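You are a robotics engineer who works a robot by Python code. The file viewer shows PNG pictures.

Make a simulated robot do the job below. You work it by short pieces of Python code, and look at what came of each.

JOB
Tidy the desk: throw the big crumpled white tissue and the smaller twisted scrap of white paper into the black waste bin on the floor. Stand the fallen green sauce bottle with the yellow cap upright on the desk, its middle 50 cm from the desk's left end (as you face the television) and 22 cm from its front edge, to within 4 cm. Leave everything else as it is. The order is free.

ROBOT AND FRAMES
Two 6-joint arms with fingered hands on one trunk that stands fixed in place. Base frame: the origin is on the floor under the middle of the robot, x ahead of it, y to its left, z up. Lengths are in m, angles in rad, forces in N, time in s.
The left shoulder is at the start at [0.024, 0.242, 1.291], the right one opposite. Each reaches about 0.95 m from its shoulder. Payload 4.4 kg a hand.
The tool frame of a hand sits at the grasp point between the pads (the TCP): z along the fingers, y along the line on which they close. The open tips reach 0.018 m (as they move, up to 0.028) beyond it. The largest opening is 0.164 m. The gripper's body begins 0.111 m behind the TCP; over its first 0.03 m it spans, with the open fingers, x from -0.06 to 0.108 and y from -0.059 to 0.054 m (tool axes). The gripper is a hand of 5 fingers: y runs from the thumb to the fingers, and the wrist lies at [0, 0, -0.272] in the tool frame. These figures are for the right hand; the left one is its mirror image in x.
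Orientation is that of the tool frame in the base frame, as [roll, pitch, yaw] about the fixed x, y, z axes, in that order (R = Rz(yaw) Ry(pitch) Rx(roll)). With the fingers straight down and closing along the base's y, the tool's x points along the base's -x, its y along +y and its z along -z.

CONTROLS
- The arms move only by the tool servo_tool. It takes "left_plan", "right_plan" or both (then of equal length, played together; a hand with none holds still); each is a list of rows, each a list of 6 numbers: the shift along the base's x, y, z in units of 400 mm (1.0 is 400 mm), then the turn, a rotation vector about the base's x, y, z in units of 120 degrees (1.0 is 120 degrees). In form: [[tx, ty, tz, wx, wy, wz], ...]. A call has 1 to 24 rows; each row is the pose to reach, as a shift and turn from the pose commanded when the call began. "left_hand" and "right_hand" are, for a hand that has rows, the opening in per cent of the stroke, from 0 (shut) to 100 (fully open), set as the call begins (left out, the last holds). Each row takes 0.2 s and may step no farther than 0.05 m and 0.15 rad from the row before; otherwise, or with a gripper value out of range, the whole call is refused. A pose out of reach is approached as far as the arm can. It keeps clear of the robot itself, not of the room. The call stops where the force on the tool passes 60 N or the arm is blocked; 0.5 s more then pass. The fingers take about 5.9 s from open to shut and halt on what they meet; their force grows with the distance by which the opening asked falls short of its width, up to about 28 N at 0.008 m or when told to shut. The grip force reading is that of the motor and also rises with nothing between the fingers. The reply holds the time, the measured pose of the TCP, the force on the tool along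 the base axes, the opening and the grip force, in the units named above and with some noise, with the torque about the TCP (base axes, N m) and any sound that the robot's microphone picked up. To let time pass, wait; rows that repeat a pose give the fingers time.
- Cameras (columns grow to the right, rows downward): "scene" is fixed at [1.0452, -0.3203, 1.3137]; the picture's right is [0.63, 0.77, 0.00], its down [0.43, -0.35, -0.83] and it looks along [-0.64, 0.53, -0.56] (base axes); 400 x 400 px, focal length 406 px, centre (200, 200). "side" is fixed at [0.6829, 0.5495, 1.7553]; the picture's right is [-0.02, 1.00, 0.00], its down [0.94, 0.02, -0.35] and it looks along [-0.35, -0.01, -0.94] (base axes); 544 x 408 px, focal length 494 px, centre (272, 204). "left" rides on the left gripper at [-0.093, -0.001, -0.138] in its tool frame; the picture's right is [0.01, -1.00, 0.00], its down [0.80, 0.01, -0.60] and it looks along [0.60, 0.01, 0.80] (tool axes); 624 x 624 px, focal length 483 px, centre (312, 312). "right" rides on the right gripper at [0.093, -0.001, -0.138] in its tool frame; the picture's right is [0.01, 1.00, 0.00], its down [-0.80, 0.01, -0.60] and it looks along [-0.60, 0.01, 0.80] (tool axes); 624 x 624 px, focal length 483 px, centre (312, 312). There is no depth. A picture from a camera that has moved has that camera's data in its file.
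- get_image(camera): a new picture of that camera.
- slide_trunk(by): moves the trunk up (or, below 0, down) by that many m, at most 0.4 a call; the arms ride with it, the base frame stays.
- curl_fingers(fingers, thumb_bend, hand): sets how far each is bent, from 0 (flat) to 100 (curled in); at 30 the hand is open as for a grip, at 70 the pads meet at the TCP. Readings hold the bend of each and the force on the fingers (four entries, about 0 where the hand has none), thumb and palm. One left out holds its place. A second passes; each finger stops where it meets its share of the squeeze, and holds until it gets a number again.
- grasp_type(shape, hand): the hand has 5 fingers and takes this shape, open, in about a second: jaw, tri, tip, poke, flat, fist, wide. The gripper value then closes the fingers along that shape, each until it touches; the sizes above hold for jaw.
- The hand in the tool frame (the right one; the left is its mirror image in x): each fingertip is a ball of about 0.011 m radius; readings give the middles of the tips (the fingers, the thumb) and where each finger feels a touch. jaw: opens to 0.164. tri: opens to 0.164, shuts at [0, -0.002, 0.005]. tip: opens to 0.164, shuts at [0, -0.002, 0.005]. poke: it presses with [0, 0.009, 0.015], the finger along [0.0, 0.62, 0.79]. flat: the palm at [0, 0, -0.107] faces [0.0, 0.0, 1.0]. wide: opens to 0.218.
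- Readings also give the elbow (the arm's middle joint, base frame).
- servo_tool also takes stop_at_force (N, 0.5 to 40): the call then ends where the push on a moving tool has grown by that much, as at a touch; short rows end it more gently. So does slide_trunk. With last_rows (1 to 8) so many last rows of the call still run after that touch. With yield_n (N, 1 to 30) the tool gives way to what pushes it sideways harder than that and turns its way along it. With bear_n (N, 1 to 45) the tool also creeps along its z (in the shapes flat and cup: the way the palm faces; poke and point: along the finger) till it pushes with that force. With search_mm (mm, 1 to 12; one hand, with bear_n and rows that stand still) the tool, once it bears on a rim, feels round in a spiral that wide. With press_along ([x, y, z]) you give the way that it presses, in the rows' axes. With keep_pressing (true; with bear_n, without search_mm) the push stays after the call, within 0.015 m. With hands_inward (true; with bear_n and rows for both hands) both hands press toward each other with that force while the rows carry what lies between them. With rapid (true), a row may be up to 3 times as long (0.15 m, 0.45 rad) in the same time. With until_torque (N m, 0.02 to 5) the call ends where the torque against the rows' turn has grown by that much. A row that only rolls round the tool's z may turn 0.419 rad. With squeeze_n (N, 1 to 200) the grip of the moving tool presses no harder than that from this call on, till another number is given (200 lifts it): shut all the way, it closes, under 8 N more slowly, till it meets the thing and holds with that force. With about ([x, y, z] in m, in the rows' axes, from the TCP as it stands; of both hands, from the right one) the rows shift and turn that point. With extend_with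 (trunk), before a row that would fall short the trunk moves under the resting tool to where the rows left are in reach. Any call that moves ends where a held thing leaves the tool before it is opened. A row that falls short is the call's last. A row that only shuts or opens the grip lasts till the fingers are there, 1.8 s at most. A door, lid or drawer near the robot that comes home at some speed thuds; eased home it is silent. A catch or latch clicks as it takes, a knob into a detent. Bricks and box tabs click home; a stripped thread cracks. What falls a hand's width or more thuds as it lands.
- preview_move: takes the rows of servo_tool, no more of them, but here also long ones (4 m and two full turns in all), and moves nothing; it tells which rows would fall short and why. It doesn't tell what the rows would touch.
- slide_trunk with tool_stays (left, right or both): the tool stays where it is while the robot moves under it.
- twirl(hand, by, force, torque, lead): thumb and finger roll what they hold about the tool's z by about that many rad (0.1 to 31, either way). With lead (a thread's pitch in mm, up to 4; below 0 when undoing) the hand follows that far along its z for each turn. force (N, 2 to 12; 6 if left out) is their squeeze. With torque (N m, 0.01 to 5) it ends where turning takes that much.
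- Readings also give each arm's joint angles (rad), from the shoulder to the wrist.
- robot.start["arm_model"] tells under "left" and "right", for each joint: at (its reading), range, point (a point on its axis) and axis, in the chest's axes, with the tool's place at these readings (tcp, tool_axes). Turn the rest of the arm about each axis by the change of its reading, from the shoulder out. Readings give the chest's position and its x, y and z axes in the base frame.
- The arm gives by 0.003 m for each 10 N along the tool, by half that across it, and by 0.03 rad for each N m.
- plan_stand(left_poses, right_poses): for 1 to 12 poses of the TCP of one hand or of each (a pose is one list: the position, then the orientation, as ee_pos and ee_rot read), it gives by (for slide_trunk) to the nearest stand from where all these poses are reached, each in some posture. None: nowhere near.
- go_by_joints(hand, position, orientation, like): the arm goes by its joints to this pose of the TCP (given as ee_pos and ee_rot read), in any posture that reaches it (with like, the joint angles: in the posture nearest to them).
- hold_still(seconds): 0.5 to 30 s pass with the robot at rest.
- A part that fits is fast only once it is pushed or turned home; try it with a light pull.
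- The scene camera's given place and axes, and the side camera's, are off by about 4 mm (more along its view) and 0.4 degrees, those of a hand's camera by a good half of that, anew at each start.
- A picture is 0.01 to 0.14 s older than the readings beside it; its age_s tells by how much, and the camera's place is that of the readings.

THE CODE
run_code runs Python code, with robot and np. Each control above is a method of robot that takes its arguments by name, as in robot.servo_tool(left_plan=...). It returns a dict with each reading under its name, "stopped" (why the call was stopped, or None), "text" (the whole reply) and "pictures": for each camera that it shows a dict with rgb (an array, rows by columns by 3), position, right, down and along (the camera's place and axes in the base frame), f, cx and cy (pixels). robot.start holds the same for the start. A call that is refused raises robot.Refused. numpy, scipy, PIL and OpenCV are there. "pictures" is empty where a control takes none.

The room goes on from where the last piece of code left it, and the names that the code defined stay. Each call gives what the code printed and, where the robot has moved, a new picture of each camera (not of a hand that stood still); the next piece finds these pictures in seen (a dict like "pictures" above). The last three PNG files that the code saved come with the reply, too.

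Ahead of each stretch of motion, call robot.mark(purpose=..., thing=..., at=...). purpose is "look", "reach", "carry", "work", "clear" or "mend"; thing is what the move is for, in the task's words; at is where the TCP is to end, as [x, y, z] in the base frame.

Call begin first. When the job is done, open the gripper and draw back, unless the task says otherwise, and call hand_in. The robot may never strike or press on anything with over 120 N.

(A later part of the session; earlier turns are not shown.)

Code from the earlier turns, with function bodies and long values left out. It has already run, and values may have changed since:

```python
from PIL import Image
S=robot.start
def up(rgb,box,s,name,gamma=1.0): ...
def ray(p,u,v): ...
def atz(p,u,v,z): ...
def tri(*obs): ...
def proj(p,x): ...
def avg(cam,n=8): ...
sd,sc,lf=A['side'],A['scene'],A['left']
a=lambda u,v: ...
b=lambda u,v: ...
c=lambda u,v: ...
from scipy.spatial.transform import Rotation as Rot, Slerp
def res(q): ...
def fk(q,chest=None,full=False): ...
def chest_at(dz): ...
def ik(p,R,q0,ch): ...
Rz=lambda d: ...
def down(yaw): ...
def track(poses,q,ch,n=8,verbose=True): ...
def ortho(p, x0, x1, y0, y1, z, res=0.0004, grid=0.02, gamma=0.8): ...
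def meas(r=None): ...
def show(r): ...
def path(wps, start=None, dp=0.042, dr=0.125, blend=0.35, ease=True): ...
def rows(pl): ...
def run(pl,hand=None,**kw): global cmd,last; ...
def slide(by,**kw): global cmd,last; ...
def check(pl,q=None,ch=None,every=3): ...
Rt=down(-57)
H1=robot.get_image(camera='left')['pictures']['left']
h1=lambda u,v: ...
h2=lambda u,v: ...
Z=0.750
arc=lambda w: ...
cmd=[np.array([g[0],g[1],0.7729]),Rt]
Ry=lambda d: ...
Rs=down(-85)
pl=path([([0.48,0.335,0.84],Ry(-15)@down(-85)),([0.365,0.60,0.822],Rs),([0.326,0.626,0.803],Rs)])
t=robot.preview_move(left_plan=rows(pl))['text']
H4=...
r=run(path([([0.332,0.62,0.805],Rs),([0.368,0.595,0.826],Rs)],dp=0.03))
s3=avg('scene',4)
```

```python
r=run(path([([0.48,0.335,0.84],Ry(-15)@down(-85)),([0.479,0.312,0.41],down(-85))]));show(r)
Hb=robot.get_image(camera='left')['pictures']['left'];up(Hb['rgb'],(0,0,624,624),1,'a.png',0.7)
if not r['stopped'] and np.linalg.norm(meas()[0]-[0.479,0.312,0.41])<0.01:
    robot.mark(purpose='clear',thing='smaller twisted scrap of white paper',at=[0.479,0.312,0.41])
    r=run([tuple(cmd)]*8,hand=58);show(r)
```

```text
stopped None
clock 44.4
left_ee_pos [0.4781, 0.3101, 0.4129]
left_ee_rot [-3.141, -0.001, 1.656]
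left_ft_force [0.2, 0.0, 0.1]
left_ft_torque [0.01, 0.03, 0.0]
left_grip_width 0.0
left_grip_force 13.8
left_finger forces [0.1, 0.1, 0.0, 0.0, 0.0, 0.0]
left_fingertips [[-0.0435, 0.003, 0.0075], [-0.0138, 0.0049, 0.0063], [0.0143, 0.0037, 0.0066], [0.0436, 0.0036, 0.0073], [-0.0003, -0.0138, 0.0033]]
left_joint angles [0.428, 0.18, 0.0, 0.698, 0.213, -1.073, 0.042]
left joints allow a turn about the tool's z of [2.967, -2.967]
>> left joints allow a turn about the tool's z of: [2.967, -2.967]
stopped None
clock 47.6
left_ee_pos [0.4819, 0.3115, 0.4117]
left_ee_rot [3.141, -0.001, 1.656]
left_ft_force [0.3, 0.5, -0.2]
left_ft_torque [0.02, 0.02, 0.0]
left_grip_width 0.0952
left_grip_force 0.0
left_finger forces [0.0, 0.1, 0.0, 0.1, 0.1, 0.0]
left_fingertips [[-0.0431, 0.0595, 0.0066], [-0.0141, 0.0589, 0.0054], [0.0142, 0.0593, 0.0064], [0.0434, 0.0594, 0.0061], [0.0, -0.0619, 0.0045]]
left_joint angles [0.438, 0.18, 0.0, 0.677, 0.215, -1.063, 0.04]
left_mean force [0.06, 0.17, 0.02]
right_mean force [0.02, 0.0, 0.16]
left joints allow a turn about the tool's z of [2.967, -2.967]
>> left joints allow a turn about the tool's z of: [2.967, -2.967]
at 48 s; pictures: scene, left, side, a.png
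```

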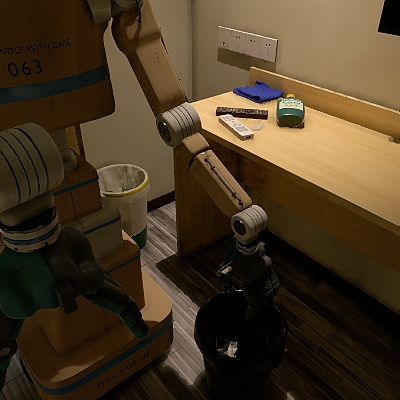

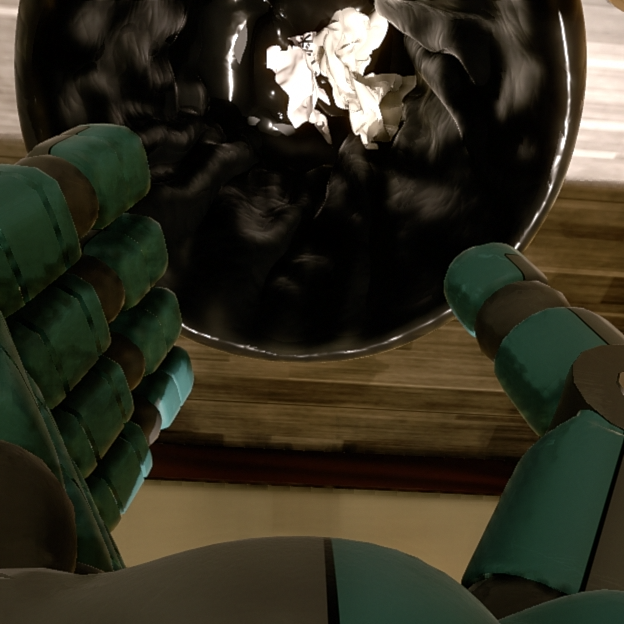

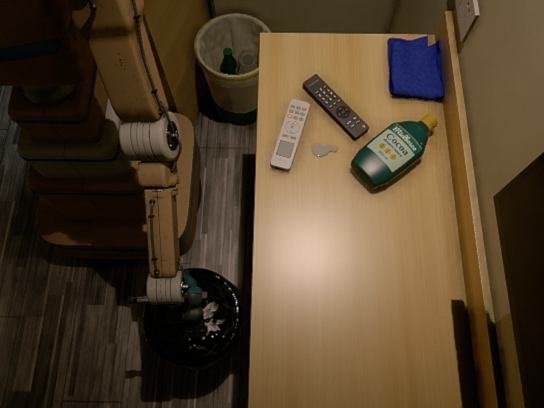

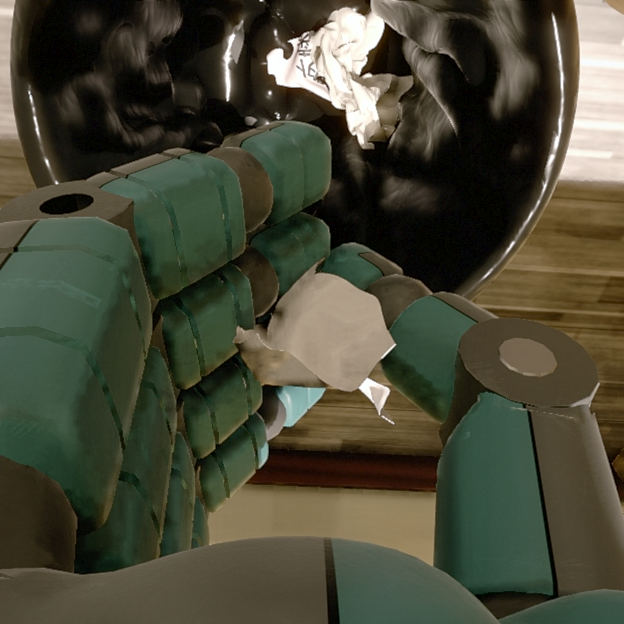

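```python
sd2=avg('side',8);sc2=avg('scene',8)
Image.fromarray(ortho(sd2,0.04,0.32,0.66,0.97,0.776,0.0003,gamma=0.7)).save('a.png')
up(H1['rgb'],(380,335,540,530),6,'b.png',0.7)
up(H4['rgb'],(360,360,560,580),5,'c.png',0.6)
```

```text
at 48 s; pictures: a.png, b.png, c.png
```

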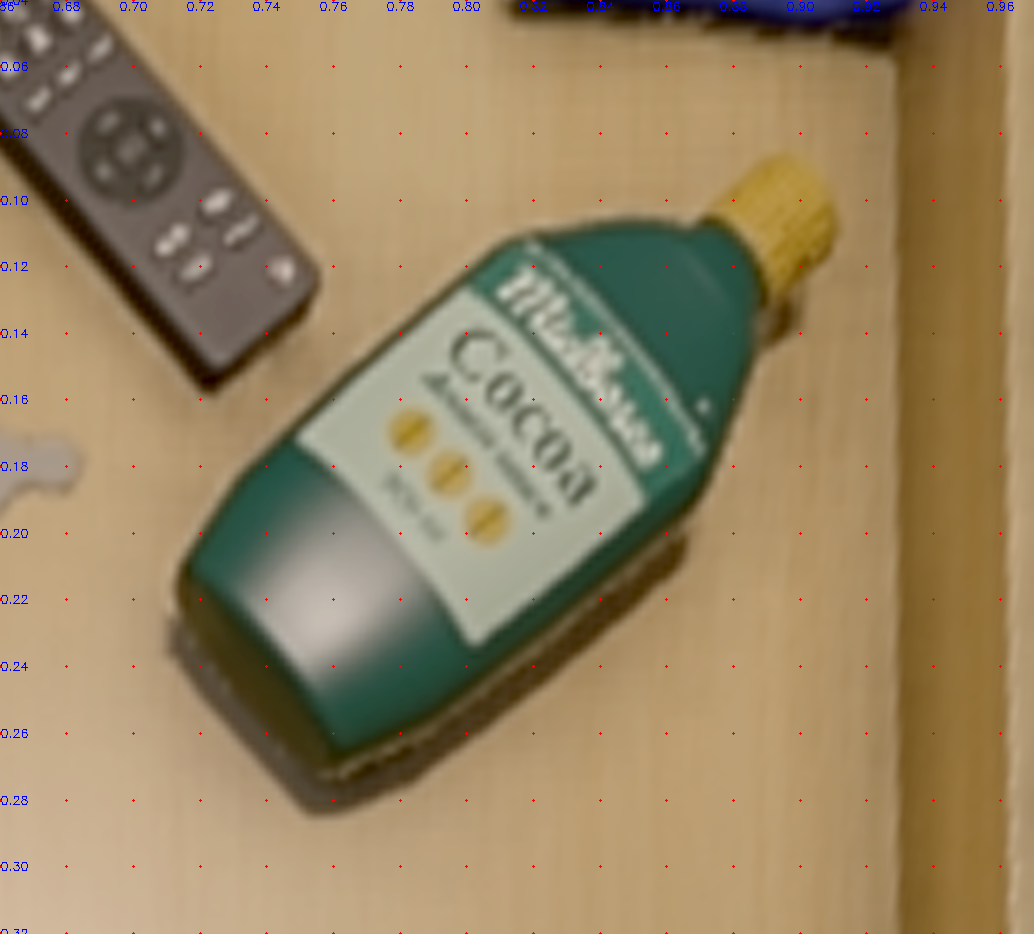

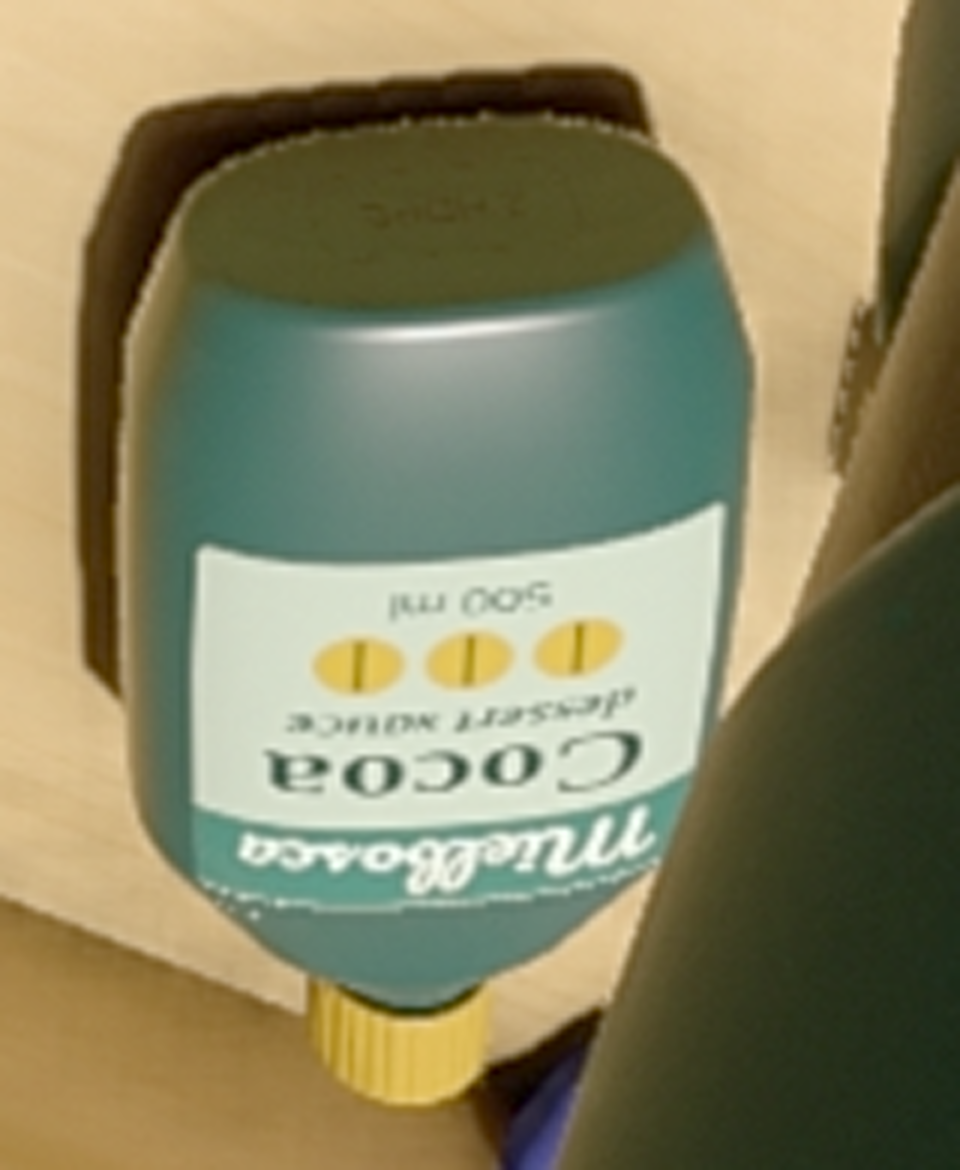

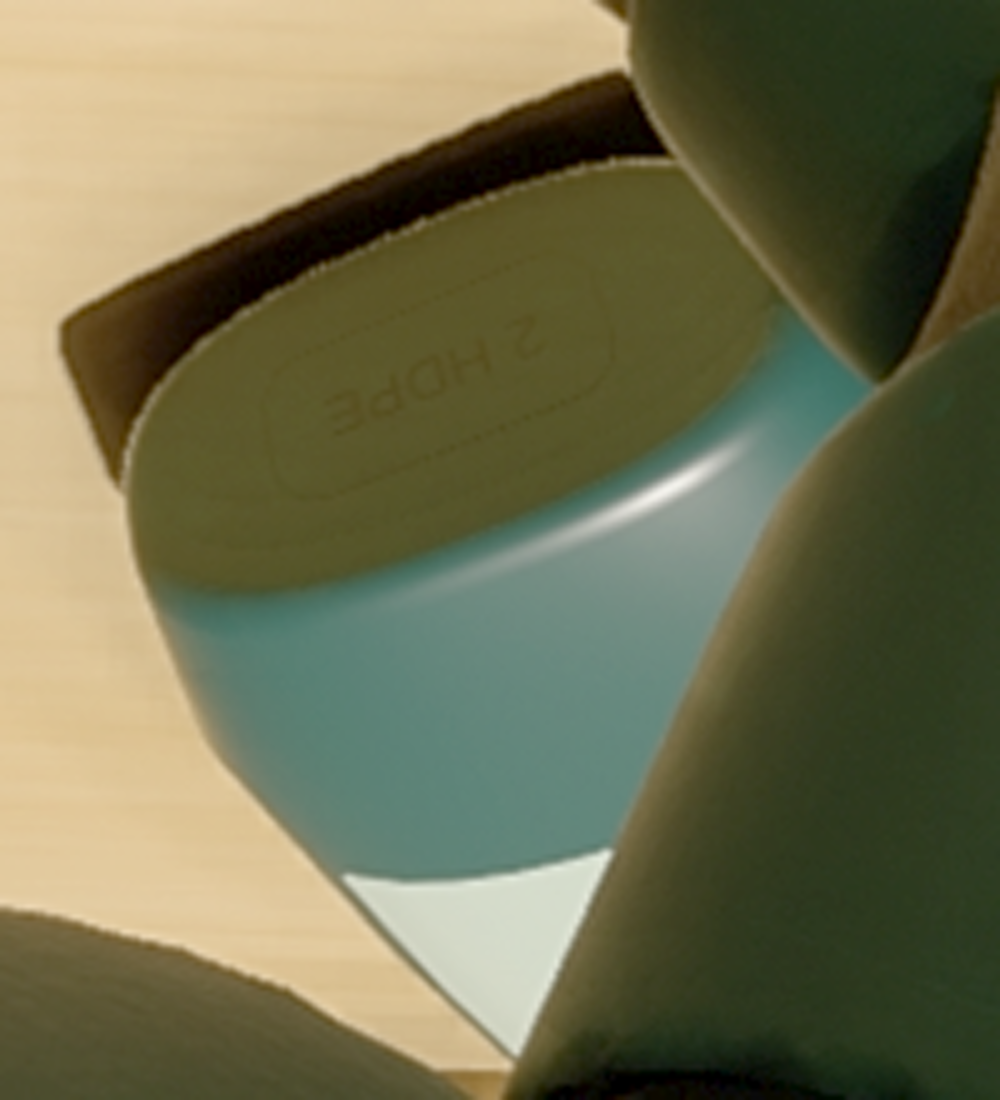

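```python
print('base',tri((H4,360+440/5,360+378/5),(H1,380+445/6,335+212/6)),tri((H4,360+440/5,360+378/5),(H1,380+445/6,335+212/6),h2(968,948)))
print('dot',tri((H1,380+469/6,335+660/6),a(688,456)))
print('label corner',tri((H4,360+343/5,360+875/5),(H1,380+200/6,335+545/6),h2(868,1078)))
print('cap',atz(H1,380+400/6,335+1050/6,0.775))
# wall
print('ledge top',tri((sd,1130/2.5,28/2.5),(sc,252,66)))
B0=np.array([0.247,0.735,0.775])
yawb=-48.3
def bottle_poses(B0,yawb,al,h,fy):
    u=Rz(yawb)@np.array([-1.,0,0]);w_=np.cross(u,[0,0,1])
    Rg=Rot.from_rotvec(-w_*np.radians(al)).as_matrix()@down(yawb)
    G=B0+h*u;G[2]=0.7515+0.011+0.0065+0.043*np.sin(np.radians(al))
    Q=Rz(fy)@Rot.from_rotvec(w_*np.pi/2).as_matrix()
    return G,Rg,np.array([0.341,0.722,Z])+Q@(G-B0),Q@Rg
for dz in [0,0.06]:
  for fy in [-50,-65]:
    G,Rg,Pp,Rp=bottle_poses(B0,yawb,12,0.106,fy)
    print('-----',dz,fy,G,Pp)
    ch=chest_at(dz)
    st=(np.array([0.479,0.312,0.52+dz]),down(-85))
    pl=path([([0.47,0.335,0.89],Ry(-10)@down(-75)),(G+[0.03,-0.03,0.11],Rg),(G+[0,0,0.07],Rg)],start=st)
    q=check(pl,ch=ch,every=4 if fy==-50 else 100)
    q,e=ik(G,Rg,q,ch)
    pl=path([(G+[0.005,-0.005,0.08],Rg),(Pp+[0,0,0.06],Rp),(Pp+[0,0,0.01],Rp)],start=(G,Rg),dp=0.025,dr=0.11,blend=0.25)
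    print(len(pl));check(pl,q,ch,every=2)
```

```text
0.    0.75  1.86 -1.26 -0.3 ] elb [-0.01  0.59  1.21] wr [0.14 0.85 1.09]
4 [0.192 0.803 0.862] e 0.0000 dq 0.20 [-0.54  1.5   0.    1.06  1.96 -1.07 -0.14] elb [-0.03  0.59  1.27] wr [0.16 0.82 1.13]
6 [0.212 0.792 0.869] e 0.0000 dq 0.14 [-0.7   1.64  0.    1.33  1.79 -0.85  0.12] elb [-0.02  0.59  1.32] wr [0.2  0.76 1.14]
8 [0.231 0.781 0.876] e 0.0000 dq 0.21 [-0.73  1.7   0.    1.54  1.41 -0.82  0.46] elb [-0.01  0.59  1.34] wr [0.23 0.7  1.13]
10 [0.251 0.77  0.883] e 0.0000 dq 0.21 [-0.59  1.59  0.    1.69  0.98 -1.06  0.66] elb [-0.02  0.59  1.3 ] wr [0.25 0.64 1.12]
12 [0.27  0.759 0.89 ] e 0.0000 dq 0.18 [-0.43  1.38  0.    1.8   0.61 -1.35  0.62] elb [-0.03  0.59  1.23] wr [0.27 0.59 1.1 ]
14 [0.29  0.748 0.897] e 0.0000 dq 0.19 [-0.32  1.15  0.    1.85  0.23 -1.56  0.45] elb [-0.03  0.56  1.15] wr [0.29 0.54 1.07]
16 [0.309 0.737 0.904] e 0.0000 dq 0.19 [-0.26  0.93  0.    1.86 -0.16 -1.62  0.25] elb [-0.03  0.52  1.08] wr [0.3  0.5  1.04]
18 [0.328 0.726 0.912] e 0.0000 dq 0.17 [-0.22  0.75  0.    1.82 -0.51 -1.55  0.09] elb [-0.02  0.48  1.03] wr [0.3  0.47 1.  ]
20 [0.341 0.719 0.89 ] e 0.0000 dq 0.09 [-0.2   0.61  0.    1.7  -0.77 -1.43  0.06] elb [-0.02  0.44  1.  ] wr [0.3  0.46 0.95]
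22 [0.341 0.719 0.866] e 0.0000 dq 0.03 [-0.18  0.57  0.    1.63 -0.82 -1.38  0.1 ] elb [-0.02  0.43  0.99] wr [0.3  0.46 0.92]
----- 0 -65 [0.1765 0.8141 0.7779] [0.3398 0.7193 0.856 ]
0 [0.479 0.313 0.534] e 0.0000 dq 0.02 [ 0.44  0.18  0.    0.65  0.22 -1.07  0.04] elb [0.2  0.29 0.99] wr [0.48 0.31 0.81]
23 [0.176 0.814 0.848] e 0.0000 dq 0.07 [-0.36  1.38  0.    0.79  1.93 -1.26 -0.29] elb [-0.01  0.59  1.23] wr [0.14 0.86 1.11]
24
0 [0.177 0.814 0.786] e 0.0000 dq 0.05 [-0.15  1.23  0.    0.58  1.73 -1.28 -0.4 ] elb [0.02 0.58 1.17] wr [0.14 0.86 1.05]
2 [0.18  0.811 0.826] e 0.0000 dq 0.09 [-0.3   1.33  0.    0.75  1.86 -1.26 -0.3 ] elb [-0.01  0.59  1.21] wr [0.14 0.85 1.09]
4 [0.192 0.803 0.862] e 0.0000 dq 0.20 [-0.56  1.5   0.    1.06  1.98 -1.06 -0.17] elb [-0.03  0.59  1.27] wr [0.16 0.82 1.13]
6 [0.21  0.793 0.868] e 0.0000 dq 0.14 [-0.77  1.67  0.    1.33  1.9  -0.77  0.02] elb [-0.02  0.59  1.33] wr [0.19 0.76 1.14]
8 [0.228 0.783 0.875] e 0.0000 dq 0.21 [-0.94  1.85  0.    1.54  1.62 -0.54  0.38] elb [0.02 0.59 1.38] wr [0.21 0.7  1.13]
10 [0.246 0.772 0.882] e 0.0000 dq 0.29 [-0.86  1.8   0.    1.71  1.05 -0.69  0.77] elb [0.01 0.59 1.36] wr [0.22 0.65 1.12]
12 [0.265 0.762 0.888] e 0.0000 dq 0.18 [-0.66  1.58  0.    1.83  0.67 -1.03  0.76] elb [-0.03  0.59  1.3 ] wr [0.23 0.6  1.1 ]
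14 [0.283 0.752 0.895] e 0.0000 dq 0.17 [-0.54  1.34  0.    1.91  0.33 -1.27  0.61] elb [-0.05  0.58  1.22] wr [0.24 0.56 1.08]
16 [0.301 0.741 0.902] e 0.0000 dq 0.17 [-0.46  1.12  0.    1.94 -0.01 -1.37  0.41] elb [-0.07  0.56  1.15] wr [0.24 0.52 1.05]
18 [0.319 0.731 0.908] e 0.0000 dq 0.16 [-0.42  0.93  0.    1.93 -0.33 -1.35  0.23] elb [-0.08  0.52  1.09] wr [0.24 0.49 1.01]
20 [0.337 0.721 0.913] e 0.0000 dq 0.15 [-0.4   0.78  0.    1.88 -0.64 -1.24  0.12] elb [-0.08  0.49  1.05] wr [0.24 0.48 0.97]
22 [0.34  0.719 0.874] e 0.0000 dq 0.05 [-0.37  0.67  0.    1.75 -0.78 -1.14  0.15] elb [-0.08  0.46  1.03] wr [0.23 0.47 0.93]
23 [0.34  0.719 0.866] e 0.0000 dq 0.03 [-0.36  0.65  0.    1.73 -0.81 -1.12  0.16] elb [-0.08  0.45  1.02] wr [0.23 0.47 0.92]
----- 0.06 -50 [0.1765 0.8141 0.7779] [0.3406 0.7191 0.856 ]
0 [0.479 0.313 0.593] e 0.0000 dq 0.02 [ 0.44  0.18  0.    0.65  0.22 -1.07  0.04] elb [0.2  0.29 1.05] wr [0.48 0.31 0.87]
4 [0.474 0.324 0.74 ] e 0.0000 dq 0.16 [ 0.2   0.25  0.    1.45  0.25 -1.54  0.21] elb [0.12 0.33 1.02] wr [0.45 0.32 1.01]
8 [0.441 0.384 0.872] e 0.0000 dq 0.15 [ 0.09  0.58  0.    1.87  0.6  -1.74  0.5 ] elb [0.08 0.44 1.06] wr [0.4  0.39 1.14]
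12 [0.361 0.521 0.889] e 0.0000 dq 0.13 [-0.21  1.15  0.    1.83  1.16 -1.3   0.62] elb [-0.    0.57  1.21] wr [0.32 0.54 1.16]
16 [0.28  0.659 0.889] e 0.0000 dq 0.13 [-0.49  1.44  0.    1.5   1.69 -0.98  0.27] elb [-0.03  0.59  1.31] wr [0.24 0.69 1.16]
20 [0.197 0.793 0.875] e 0.0000 dq 0.22 [-0.31  1.32  0.    0.84  1.83 -1.22 -0.22] elb [-0.01  0.58  1.26] wr [0.16 0.84 1.14]
22 [0.176 0.814 0.848] e 0.0000 dq 0.10 [-0.16  1.23  0.    0.58  1.73 -1.28 -0.39] elb [0.02 0.58 1.23] wr [0.14 0.86 1.11]
23
0 [0.177 0.814 0.786] e 0.0071 dq 0.02 [ 0.13  1.11  0.    0.17  1.55 -1.24 -0.63] elb [0.09 0.56 1.2 ] wr [0.14 0.85 1.05]
1 [0.178 0.813 0.802] e 0.0014 dq 0.03 [ 0.13  1.13  0.    0.17  1.55 -1.28 -0.62] elb [0.09 0.56 1.2 ] wr [0.14 0.85 1.07]
2 [0.18  0.811 0.826] e 0.0000 dq 0.32 [-0.08  1.19  0.    0.49  1.67 -1.27 -0.44] elb [0.03 0.57 1.22] wr [0.14 0.85 1.09]
4 [0.192 0.803 0.862] e 0.0000 dq 0.26 [-0.36  1.32  0.    0.94  1.73 -1.12 -0.17] elb [-0.02  0.58  1.26] wr [0.16 0.82 1.13]
6 [0.212 0.792 0.869] e 0.0000 dq 0.15 [-0.47  1.38  0.    1.24  1.48 -0.98  0.12] elb [-0.04  0.59  1.29] wr [0.2  0.76 1.14]
8 [0.231 0.781 0.876] e 0.0000 dq 0.19 [-0.48  1.38  0.    1.45  1.12 -1.01  0.38] elb [-0.04  0.59  1.29] wr [0.23 0.7  1.13]
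10 [0.251 0.77  0.883] e 0.0000 dq 0.18 [-0.42  1.29  0.    1.6   0.76 -1.18  0.51] elb [-0.04  0.58  1.26] wr [0.25 0.64 1.12]
12 [0.27  0.759 0.89 ] e 0.0000 dq 0.18 [-0.34  1.13  0.    1.69  0.41 -1.36  0.49] elb [-0.04  0.56  1.21] wr [0.27 0.59 1.1 ]
14 [0.29  0.748 0.897] e 0.0000 dq 0.18 [-0.27  0.95  0.    1.73  0.05 -1.48  0.37] elb [-0.03  0.53  1.15] wr [0.29 0.54 1.07]
16 [0.309 0.737 0.904] e 0.0000 dq 0.18 [-0.23  0.77  0.    1.71 -0.31 -1.49  0.23] elb [-0.03  0.49  1.1 ] wr [0.3  0.5  1.04]
18 [0.328 0.726 0.912] e 0.0000 dq 0.16 [-0.19  0.62  0.    1.65 -0.64 -1.42  0.14] elb [-0.02  0.45  1.06] wr [0.3  0.47 1.  ]
20 [0.341 0.719 0.89 ] e 0.0000 dq 0.09 [-0.16  0.51  0.    1.51 -0.88 -1.31  0.17] elb [-0.01  0.42  1.04] wr [0.3  0.46 0.95]
22 [0.341 0.719 0.866] e 0.0000 dq 0.03 [-0.14  0.48  0.    1.42 -0.93 -1.27  0.23] elb [-0.    0.41  1.04] wr [0.3  0.46 0.92]
----- 0.06 -65 [0.1765 0.8141 0.7779] [0.3398 0.7193 0.856 ]
0 [0.479 0.313 0.593] e 0.0000 dq 0.02 [ 0.44  0.18  0.    0.65  0.22 -1.07  0.04] elb [0.2  0.29 1.05] wr [0.48 0.31 0.87]
22 [0.176 0.814 0.848] e 0.0000 dq 0.10 [-0.16  1.23  0.    0.58  1.73 -1.28 -0.39] elb [0.02 0.58 1.23] wr [0.14 0.86 1.11]
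24
0 [0.177 0.814 0.786] e 0.0071 dq 0.02 [ 0.13  1.11  0.    0.17  1.55 -1.24 -0.63] elb [0.09 0.56 1.2 ] wr [0.14 0.85 1.05]
1 [0.178 0.813 0.802] e 0.0014 dq 0.03 [ 0.13  1.13  0.    0.17  1.55 -1.28 -0.62] elb [0.09 0.56 1.2 ] wr [0.14 0.85 1.07]
2 [0.18  0.811 0.826] e 0.0000 dq 0.32 [-0.08  1.19  0.    0.49  1.67 -1.27 -0.44] elb [0.03 0.57 1.22] wr [0.14 0.85 1.09]
4 [0.192 0.803 0.862] e 0.0000 dq 0.25 [-0.37  1.32  0.    0.94  1.75 -1.11 -0.2 ] elb [-0.02  0.58  1.27] wr [0.16 0.82 1.13]
6 [0.21  0.793 0.868] e 0.0000 dq 0.14 [-0.51  1.39  0.    1.24  1.55 -0.92  0.05] elb [-0.04  0.59  1.3 ] wr [0.19 0.76 1.14]
8 [0.228 0.783 0.875] e 0.0000 dq 0.19 [-0.57  1.42  0.    1.46  1.2  -0.87  0.32] elb [-0.05  0.59  1.31] wr [0.21 0.7  1.13]
10 [0.246 0.772 0.882] e 0.0000 dq 0.19 [-0.55  1.36  0.    1.62  0.82 -0.97  0.51] elb [-0.05  0.58  1.29] wr [0.22 0.65 1.12]
12 [0.265 0.762 0.888] e 0.0000 dq 0.17 [-0.49  1.24  0.    1.73  0.48 -1.13  0.53] elb [-0.06  0.57  1.25] wr [0.23 0.6  1.1 ]
14 [0.283 0.752 0.895] e 0.0000 dq 0.16 [-0.44  1.08  0.    1.79  0.15 -1.25  0.44] elb [-0.07  0.55  1.2 ] wr [0.24 0.56 1.08]
16 [0.301 0.741 0.902] e 0.0000 dq 0.16 [-0.4   0.91  0.    1.8  -0.18 -1.27  0.31] elb [-0.07  0.52  1.15] wr [0.24 0.52 1.05]
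18 [0.319 0.731 0.908] e 0.0000 dq 0.15 [-0.37  0.76  0.    1.77 -0.49 -1.22  0.21] elb [-0.07  0.48  1.11] wr [0.24 0.49 1.01]
20 [0.337 0.721 0.913] e 0.0000 dq 0.16 [-0.35  0.64  0.    1.7  -0.8  -1.11  0.18] elb [-0.07  0.45  1.08] wr [0.24 0.48 0.97]
22 [0.34  0.719 0.874] e 0.0000 dq 0.06 [-0.31  0.56  0.    1.55 -0.94 -1.02  0.25] elb [-0.06  0.43  1.06] wr [0.23 0.47 0.93]
23 [0.34  0.719 0.866] e 0.0000 dq 0.03 [-0.3   0.54  0.    1.52 -0.97 -1.01  0.27] elb [-0.06  0.42  1.06] wr [0.23 0.47 0.92]
at 48 s; pictures: none, as the robot has not moved
```

```python
print('base',tri((H4,360+440/5,360+378/5),(H1,380+445/6,335+212/6)),tri((H4,360+440/5,360+378/5),(H1,380+445/6,335+212/6),h2(968,948)))
print('dot',tri((H1,380+469/6,335+660/6),a(688,456)))
print('label corner',tri((H4,360+343/5,360+875/5),(H1,380+200/6,335+545/6),h2(868,1078)))
print('cap',atz(H1,380+400/6,335+1050/6,0.775))
print('ledge top',tri((sd,1130/2.5,28/2.5),(sc,252,66)))
print('socket corners',tri((sd2,461,41),(sc2,273,62)),tri((sd2,475,15),(sc2,276,39)))
print('tv corner',tri((sd2,494,196),(sc2,378,32)))
G,Rg,Pp,Rp=bottle_poses(B0,yawb,12,0.106,-50)
st=(np.array([0.479,0.312,0.52]),down(-85))
pl=path([([0.47,0.335,0.875],Ry(-10)@down(-75)),(G+[0.04,-0.04,0.095],Rg),(G+[0,0,0.06],Rg)],start=st)
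q=check(pl,ch=S,every=2)
```

```text
base (array([0.2463, 0.7335, 0.7768]), [0.0005, 0.0005]) (array([0.2457, 0.7346, 0.7751]), [0.0004, 0.001, 0.0009])
dot (array([0.1974, 0.7883, 0.8033]), [0.0013, 0.0013])
label corner (array([0.2471, 0.7954, 0.7969]), [0.0004, 0.0006, 0.0009])
cap [0.095  0.9108 0.775 ]
ledge top (array([-0.167 ,  0.9577,  0.8228]), [0.0006, 0.0006])
socket corners (array([-0.0459,  0.9495,  0.8661]), [0.0009, 0.0009]) (array([-0.0383,  0.9451,  0.9551]), [0.001, 0.001])
tv corner (array([0.3995, 0.8806, 1.0581]), [0.0004, 0.0004])
0 [0.479 0.313 0.534] e 0.0000 dq 0.02 [ 0.44  0.18  0.    0.66  0.22 -1.07  0.04] elb [0.2  0.29 0.99] wr [0.48 0.31 0.81]
2 [0.477 0.317 0.603] e 0.0000 dq 0.24 [ 0.28  0.21  0.    1.12  0.22 -1.34  0.12] elb [0.15 0.31 0.96] wr [0.47 0.32 0.88]
4 [0.475 0.323 0.687] e 0.0000 dq 0.16 [ 0.2   0.25  0.    1.47  0.26 -1.57  0.2 ] elb [0.12 0.33 0.96] wr [0.45 0.32 0.96]
6 [0.472 0.329 0.77 ] e 0.0000 dq 0.12 [ 0.19  0.33  0.    1.72  0.34 -1.76  0.32] elb [0.12 0.35 0.97] wr [0.44 0.33 1.04]
8 [0.452 0.366 0.839] e 0.0000 dq 0.15 [ 0.16  0.55  0.    1.91  0.59 -1.84  0.51] elb [0.11 0.43 1.  ] wr [0.41 0.37 1.11]
10 [0.413 0.433 0.87 ] e 0.0000 dq 0.18 [ 0.03  0.91  0.    1.97  0.93 -1.66  0.69] elb [0.06 0.52 1.07] wr [0.37 0.44 1.14]
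12 [0.372 0.505 0.874] e 0.0000 dq 0.17 [-0.19  1.25  0.    1.91  1.23 -1.33  0.71] elb [0.01 0.58 1.18] wr [0.33 0.52 1.14]
14 [0.33  0.577 0.874] e 0.0000 dq 0.17 [-0.43  1.53  0.    1.78  1.55 -1.01  0.57] elb [-0.01  0.6   1.28] wr [0.29 0.6  1.14]
16 [0.288 0.65  0.874] e 0.0000 dq 0.18 [-0.64  1.67  0.    1.58  1.92 -0.84  0.27] elb [-0.01  0.59  1.33] wr [0.25 0.68 1.14]
18 [0.247 0.722 0.873] e 0.0000 dq 0.14 [-0.63  1.61  0.    1.32  2.07 -0.96  0.03] elb [-0.02  0.59  1.31] wr [0.21 0.76 1.14]
20 [0.202 0.789 0.86 ] e 0.0000 dq 0.18 [-0.45  1.45  0.    0.96  1.99 -1.19 -0.17] elb [-0.02  0.59  1.25] wr [0.16 0.83 1.13]
22 [0.176 0.814 0.838] e 0.0000 dq 0.08 [-0.33  1.36  0.    0.76  1.89 -1.27 -0.3 ] elb [-0.01  0.59  1.22] wr [0.14 0.86 1.1 ]
at 48 s; pictures: none, as the robot has not moved
```

```python
def on_tool_plane(p,uu,vv,tp,tR,ax,val):
    o,d=ray(p,uu,vv);o=tR.T@(o-tp);d=tR.T@d
    return o+d*(val-o[ax])/d[ax]
tp=np.array([0.4725,0.6219,0.7729])
for n,(uu,vv),x in [('pip pin',(878,372),-0.056),('tip',(778,570),-0.047),('knuckle out',(928,360),-0.05),('thumb pin',(308,238),-0.016),('thumb out',(260,225),0),('thumb tip L',(273,435),0),('thumb tip R',(366,435),0)]:
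    print(n,on_tool_plane(sc,270+uu/10,110+vv/10,tp,Rt,0,x))
print('ledge',[atz(*h1(*q),Z) for q in [(232,760),(855,1005)]],[atz(*h2(*q),Z) for q in [(228,975),(520,1070)]],atz(H4,140,561,Z))
# thumb pad size from hand picture H4 (opening 0.085)
tp4=np.array([0.3267,0.6281,0.8039])
print([on_tool_plane(H4,uu,vv,tp4,Rs,2,0.003) for uu,vv in [(430,285),(478,244),(530,280)]])
```

```text
pip pin [-0.056   0.0697 -0.0588]
tip [-0.047   0.0572  0.0078]
knuckle out [-0.05    0.0817 -0.0612]
thumb pin [-0.016  -0.0824 -0.0583]
thumb out [ 0.     -0.0969 -0.0533]
thumb tip L [ 0.     -0.0847  0.0118]
thumb tip R [ 0.     -0.0585  0.0077]
ledge [array([0.498 , 0.9402, 0.75  ]), array([0.094 , 0.9394, 0.75  ])] [array([0.4631, 0.9358, 0.75  ]), array([0.3236, 0.9368, 0.75  ])] [0.4423 0.9374 0.75  ]
[array([-0.0001, -0.0412,  0.003 ]), array([-0.0162, -0.0548,  0.003 ]), array([-0.0018, -0.0757,  0.003 ])]
at 48 s; pictures: none, as the robot has not moved
```

```python
B0=np.array([0.246,0.7345,0.776]);yawb=-48.8
G,Rg,Pp,Rp=bottle_poses(B0,yawb,12,0.105,-50)
robot.mark(purpose='reach',thing='green sauce bottle with the yellow cap',at=[float(x) for x in G])
r=slide(0.11);show(r);cmd=list(meas())
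pl=path([([0.47,0.335,0.88],Ry(-10)@down(-75)),(G+[0.04,-0.04,0.095],Rg),(G+[0,0,0.06],Rg)])
t=robot.preview_move(left_plan=rows(pl[:24]))['text'];print(len(pl),t)
if t.startswith('every row') and not r['stopped']:
    r=run(pl,hand=66);show(r)
    H5=avg('left',3)
    Image.fromarray(ortho(H5,0.06,0.30,0.68,0.96,0.776,0.00025,gamma=0.6)).save('a.png')
    up(H5['rgb'],(0,0,624,624),2,'b.png',0.6)
```

```text
stopped None
clock 49.5
left_ee_pos [0.4811, 0.3106, 0.5201]
left_ee_rot [3.141, -0.001, 1.656]
left_ft_force [0.1, -0.3, 0.0]
left_ft_torque [0.02, 0.03, 0.0]
left_grip_width 0.0952
left_grip_force 0.0
left_finger forces [0.0, 0.1, 0.1, 0.0, 0.1, 0.1]
left_fingertips [[-0.0431, 0.0595, 0.0066], [-0.0141, 0.0589, 0.0054], [0.0142, 0.0593, 0.0064], [0.0434, 0.0594, 0.0061], [0.0, -0.0619, 0.0045]]
left_joint angles [0.454, 0.176, 0.0, 0.593, 0.22, -1.025, 0.028]
23 every row is in reach
left fingertips at the last pose, as now bent (base frame): [[0.248, 0.821, 0.842], [0.229, 0.843, 0.836], [0.211, 0.863, 0.83], [0.192, 0.885, 0.824], [0.129, 0.774, 0.835]]
stopped None
clock 54.5
left_ee_pos [0.174, 0.8162, 0.8378]
left_ee_rot [-3.14, 0.213, 2.288]
left_ft_force [0.4, 0.1, 0.2]
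left_ft_torque [0.01, 0.01, -0.02]
left_grip_width 0.1082
left_grip_force 0.0
left_finger forces [0.0, 0.0, 0.0, 0.0, 0.0, 0.0]
left_fingertips [[-0.0434, 0.0657, 0.0062], [-0.0142, 0.0649, 0.0055], [0.0143, 0.0656, 0.006], [0.0429, 0.0643, 0.0066], [-0.0004, -0.068, 0.0042]]
left_joint angles [-0.382, 1.379, 0.0, 0.794, 1.948, -1.244, -0.318]
left joints allow a turn about the tool's z of [2.618, -3.316]
>> left joints allow a turn about the tool's z of: [2.618, -3.316]
at 54 s; pictures: scene, right, left, side, a.png, b.png
```

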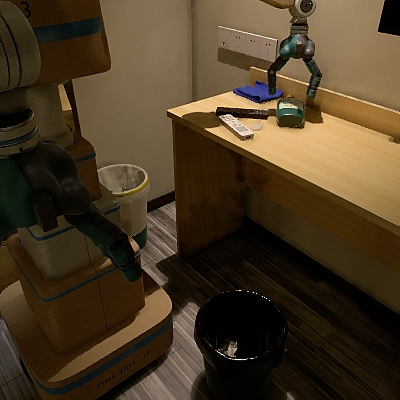

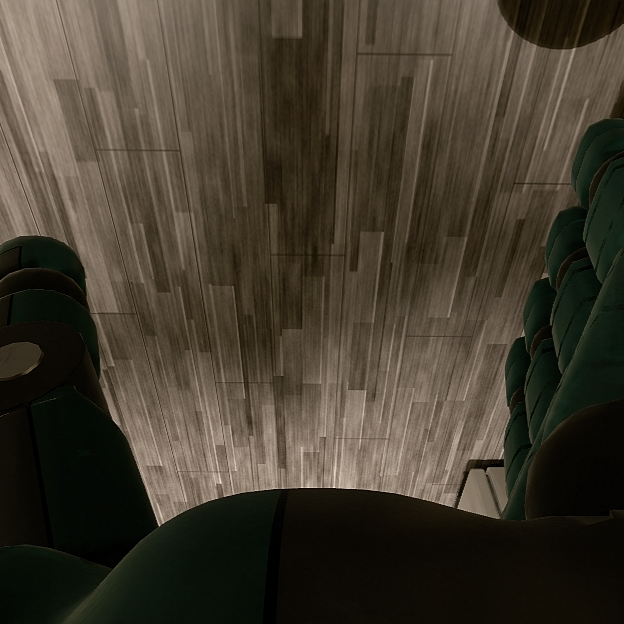

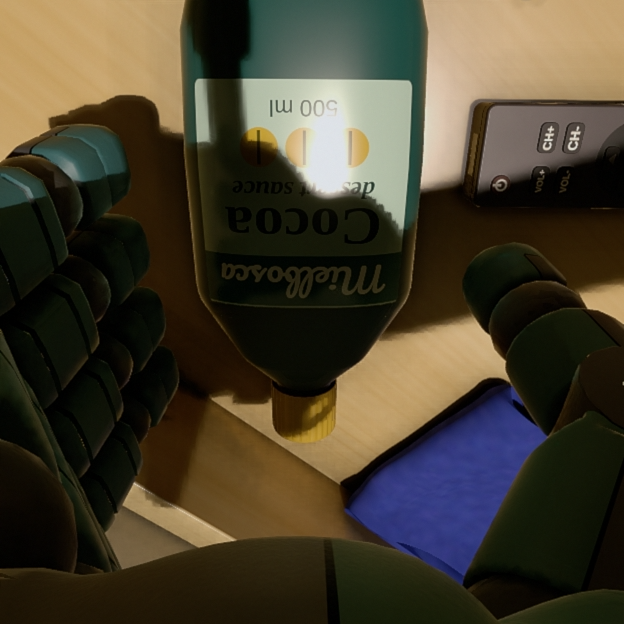

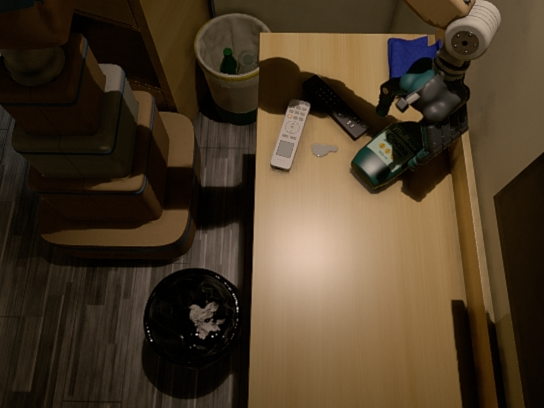

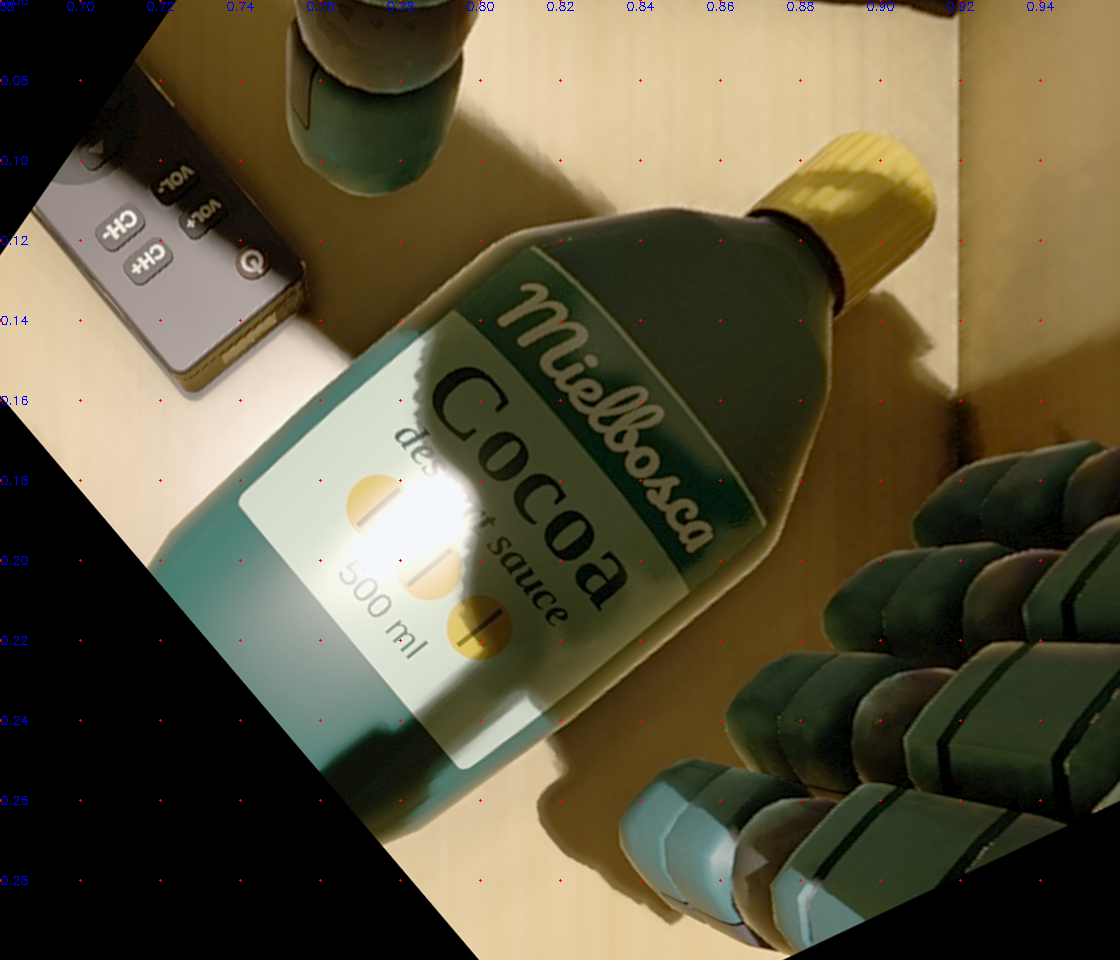

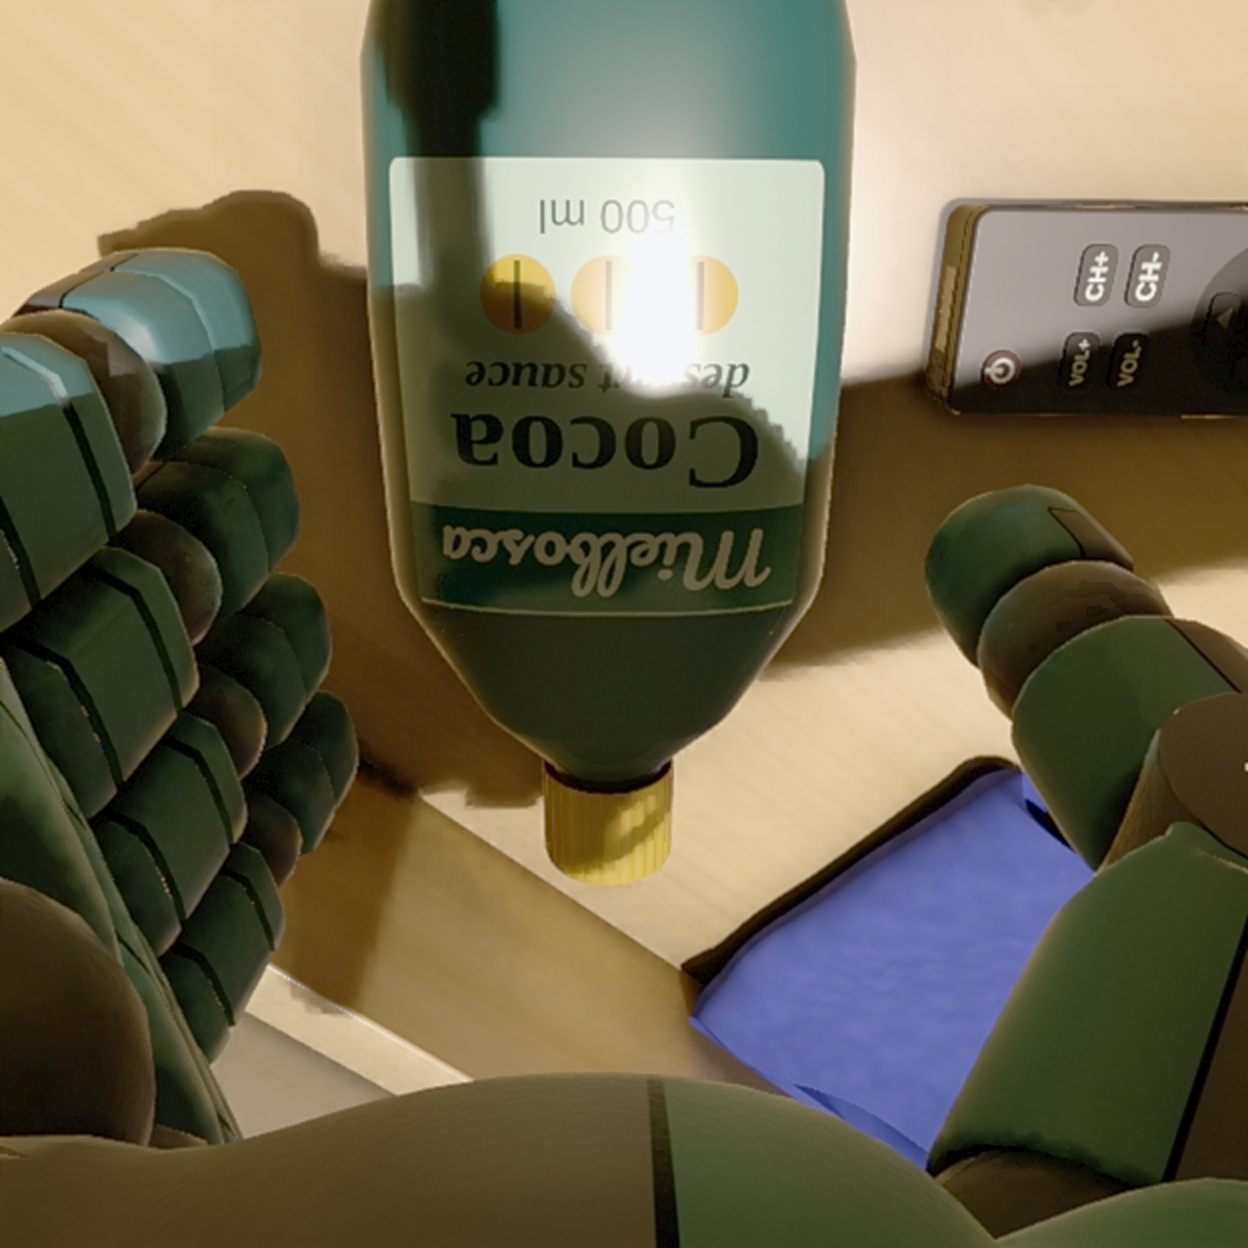

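```python
h5=lambda u,v:(H5,u/2,v/2)
ub=Rz(yawb)@np.array([-1.,0,0]);yb=Rg[:,1]
bc=lambda x:np.array([(x-B0)@ub,(x-B0)@yb,x[2]])
for n,q,z in [('L',(360,60),.776),('L',(374,330),.776),('L sh',(397,585),.776),('R',(857,62),.776),('R',(845,330),.776),('R sh',(820,590),.776),('capL',(546,830),.776),('capR',(671,830),.776),('remote',(948,413),.769),('remote',(976,210),.769),('remote foot',(926,392),.75),('ledge',(550,880),.75)]:
    print(n,bc(atz(*h5(*q),z)),atz(*h5(*q),z))
print('tcp',bc(meas()[0]),'cmd',bc(cmd[0]))
print('dot',tri(h5(609,294),(H1,380+469/6,335+660/6)),'corners',tri(h5(391,158),(H4,360+343/5,360+875/5),(H1,380+200/6,335+545/6)),tri(h5(823,162),(H1,380+724/6,335+503/6)))
print('top of label',tri(h5(607,616),(H1,380+420/6,335+905/6)))
```

```text
L [0.024  0.0493 0.776 ] [0.2672 0.785  0.776 ]
L [0.0751 0.0528 0.776 ] [0.2363 0.8258 0.776 ]
L sh [0.1351 0.0546 0.776 ] [0.1981 0.8721 0.776 ]
R [ 0.0259 -0.0481  0.776 ] [0.1927 0.7223 0.776 ]
R [ 0.0766 -0.0498  0.776 ] [0.158  0.7593 0.776 ]
R sh [ 0.1379 -0.0486  0.776 ] [0.1186 0.8063 0.776 ]
capL [0.2083 0.0218 0.776 ] [0.1252 0.9056 0.776 ]
capR [ 0.2088 -0.0126  0.776 ] [0.099  0.8833 0.776 ]
remote [ 0.0967 -0.0768  0.769 ] [0.1245 0.7566 0.769 ]
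remote [ 0.0532 -0.0774  0.769 ] [0.1527 0.7235 0.769 ]
remote foot [ 0.0955 -0.077   0.75  ] [0.1252 0.7557 0.75  ]
ledge [0.2469 0.0243 0.75  ] [0.1017 0.9363 0.75  ]
tcp [ 0.1089 -0.0004  0.8378] cmd [0.105  0.     0.8379]
dot (array([0.204 , 0.7844, 0.8085]), [0.0004, 0.0004]) corners (array([0.2485, 0.793 , 0.7992]), [0.0004, 0.0005, 0.0008]) (array([0.1885, 0.7425, 0.8006]), [0.0002, 0.0002])
top of label (array([0.1637, 0.8365, 0.8073]), [0.0026, 0.0026])
at 54 s; pictures: none, as the robot has not moved
```

```python
cmd=list(meas())
B0=np.array([0.246,0.7345,0.7785]);yawb=-50.0
G,Rg,Pp,Rp=bottle_poses(B0,yawb,12,0.109,-48)
ub=Rz(yawb)@np.array([-1.,0,0]);yb=Rg[:,1]
robot.mark(purpose='reach',thing='green sauce bottle with the yellow cap',at=[float(x) for x in G])
r=run(path([(G+0.0022*yb+[0,0,0.04],Rg),(G+0.0022*yb,Rg)],dp=0.012),hand=70,stop_at_force=5);show(r)
print(bc(meas()[0]))
H6=avg('left',3);up(H6['rgb'],(0,0,624,624),2,'b.png',0.6)
s3=avg('scene',6);up(s3['rgb'],(245,60,335,140),10,'a.png',0.6)
```

```text
stopped None
clock 57.3
left_ee_pos [0.1789, 0.8206, 0.7773]
left_ee_rot [-3.136, 0.208, 2.27]
left_ft_force [1.0, 0.2, -0.7]
left_ft_torque [0.0, 0.0, -0.01]
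left_grip_width 0.1144
left_grip_force 0.0
left_finger forces [0.1, 0.0, 0.0, 0.4, 0.1, 0.0]
left_fingertips [[-0.0436, 0.0681, 0.0058], [-0.0135, 0.0678, 0.0058], [0.0138, 0.0678, 0.0055], [0.0431, 0.0679, 0.0056], [0.0003, -0.0702, 0.0035]]
left_joint angles [-0.108, 1.216, 0.0, 0.513, 1.698, -1.293, -0.463]
left_touch [None, None, None, [0.0494, 0.0749, 0.0178], None]
left joints allow a turn about the tool's z of [2.443, -3.491]
>> left joints allow a turn about the tool's z of: [2.443, -3.491]
[0.1091 0.0039 0.7773]
at 57 s; pictures: scene, left, side, b.png, a.png
```

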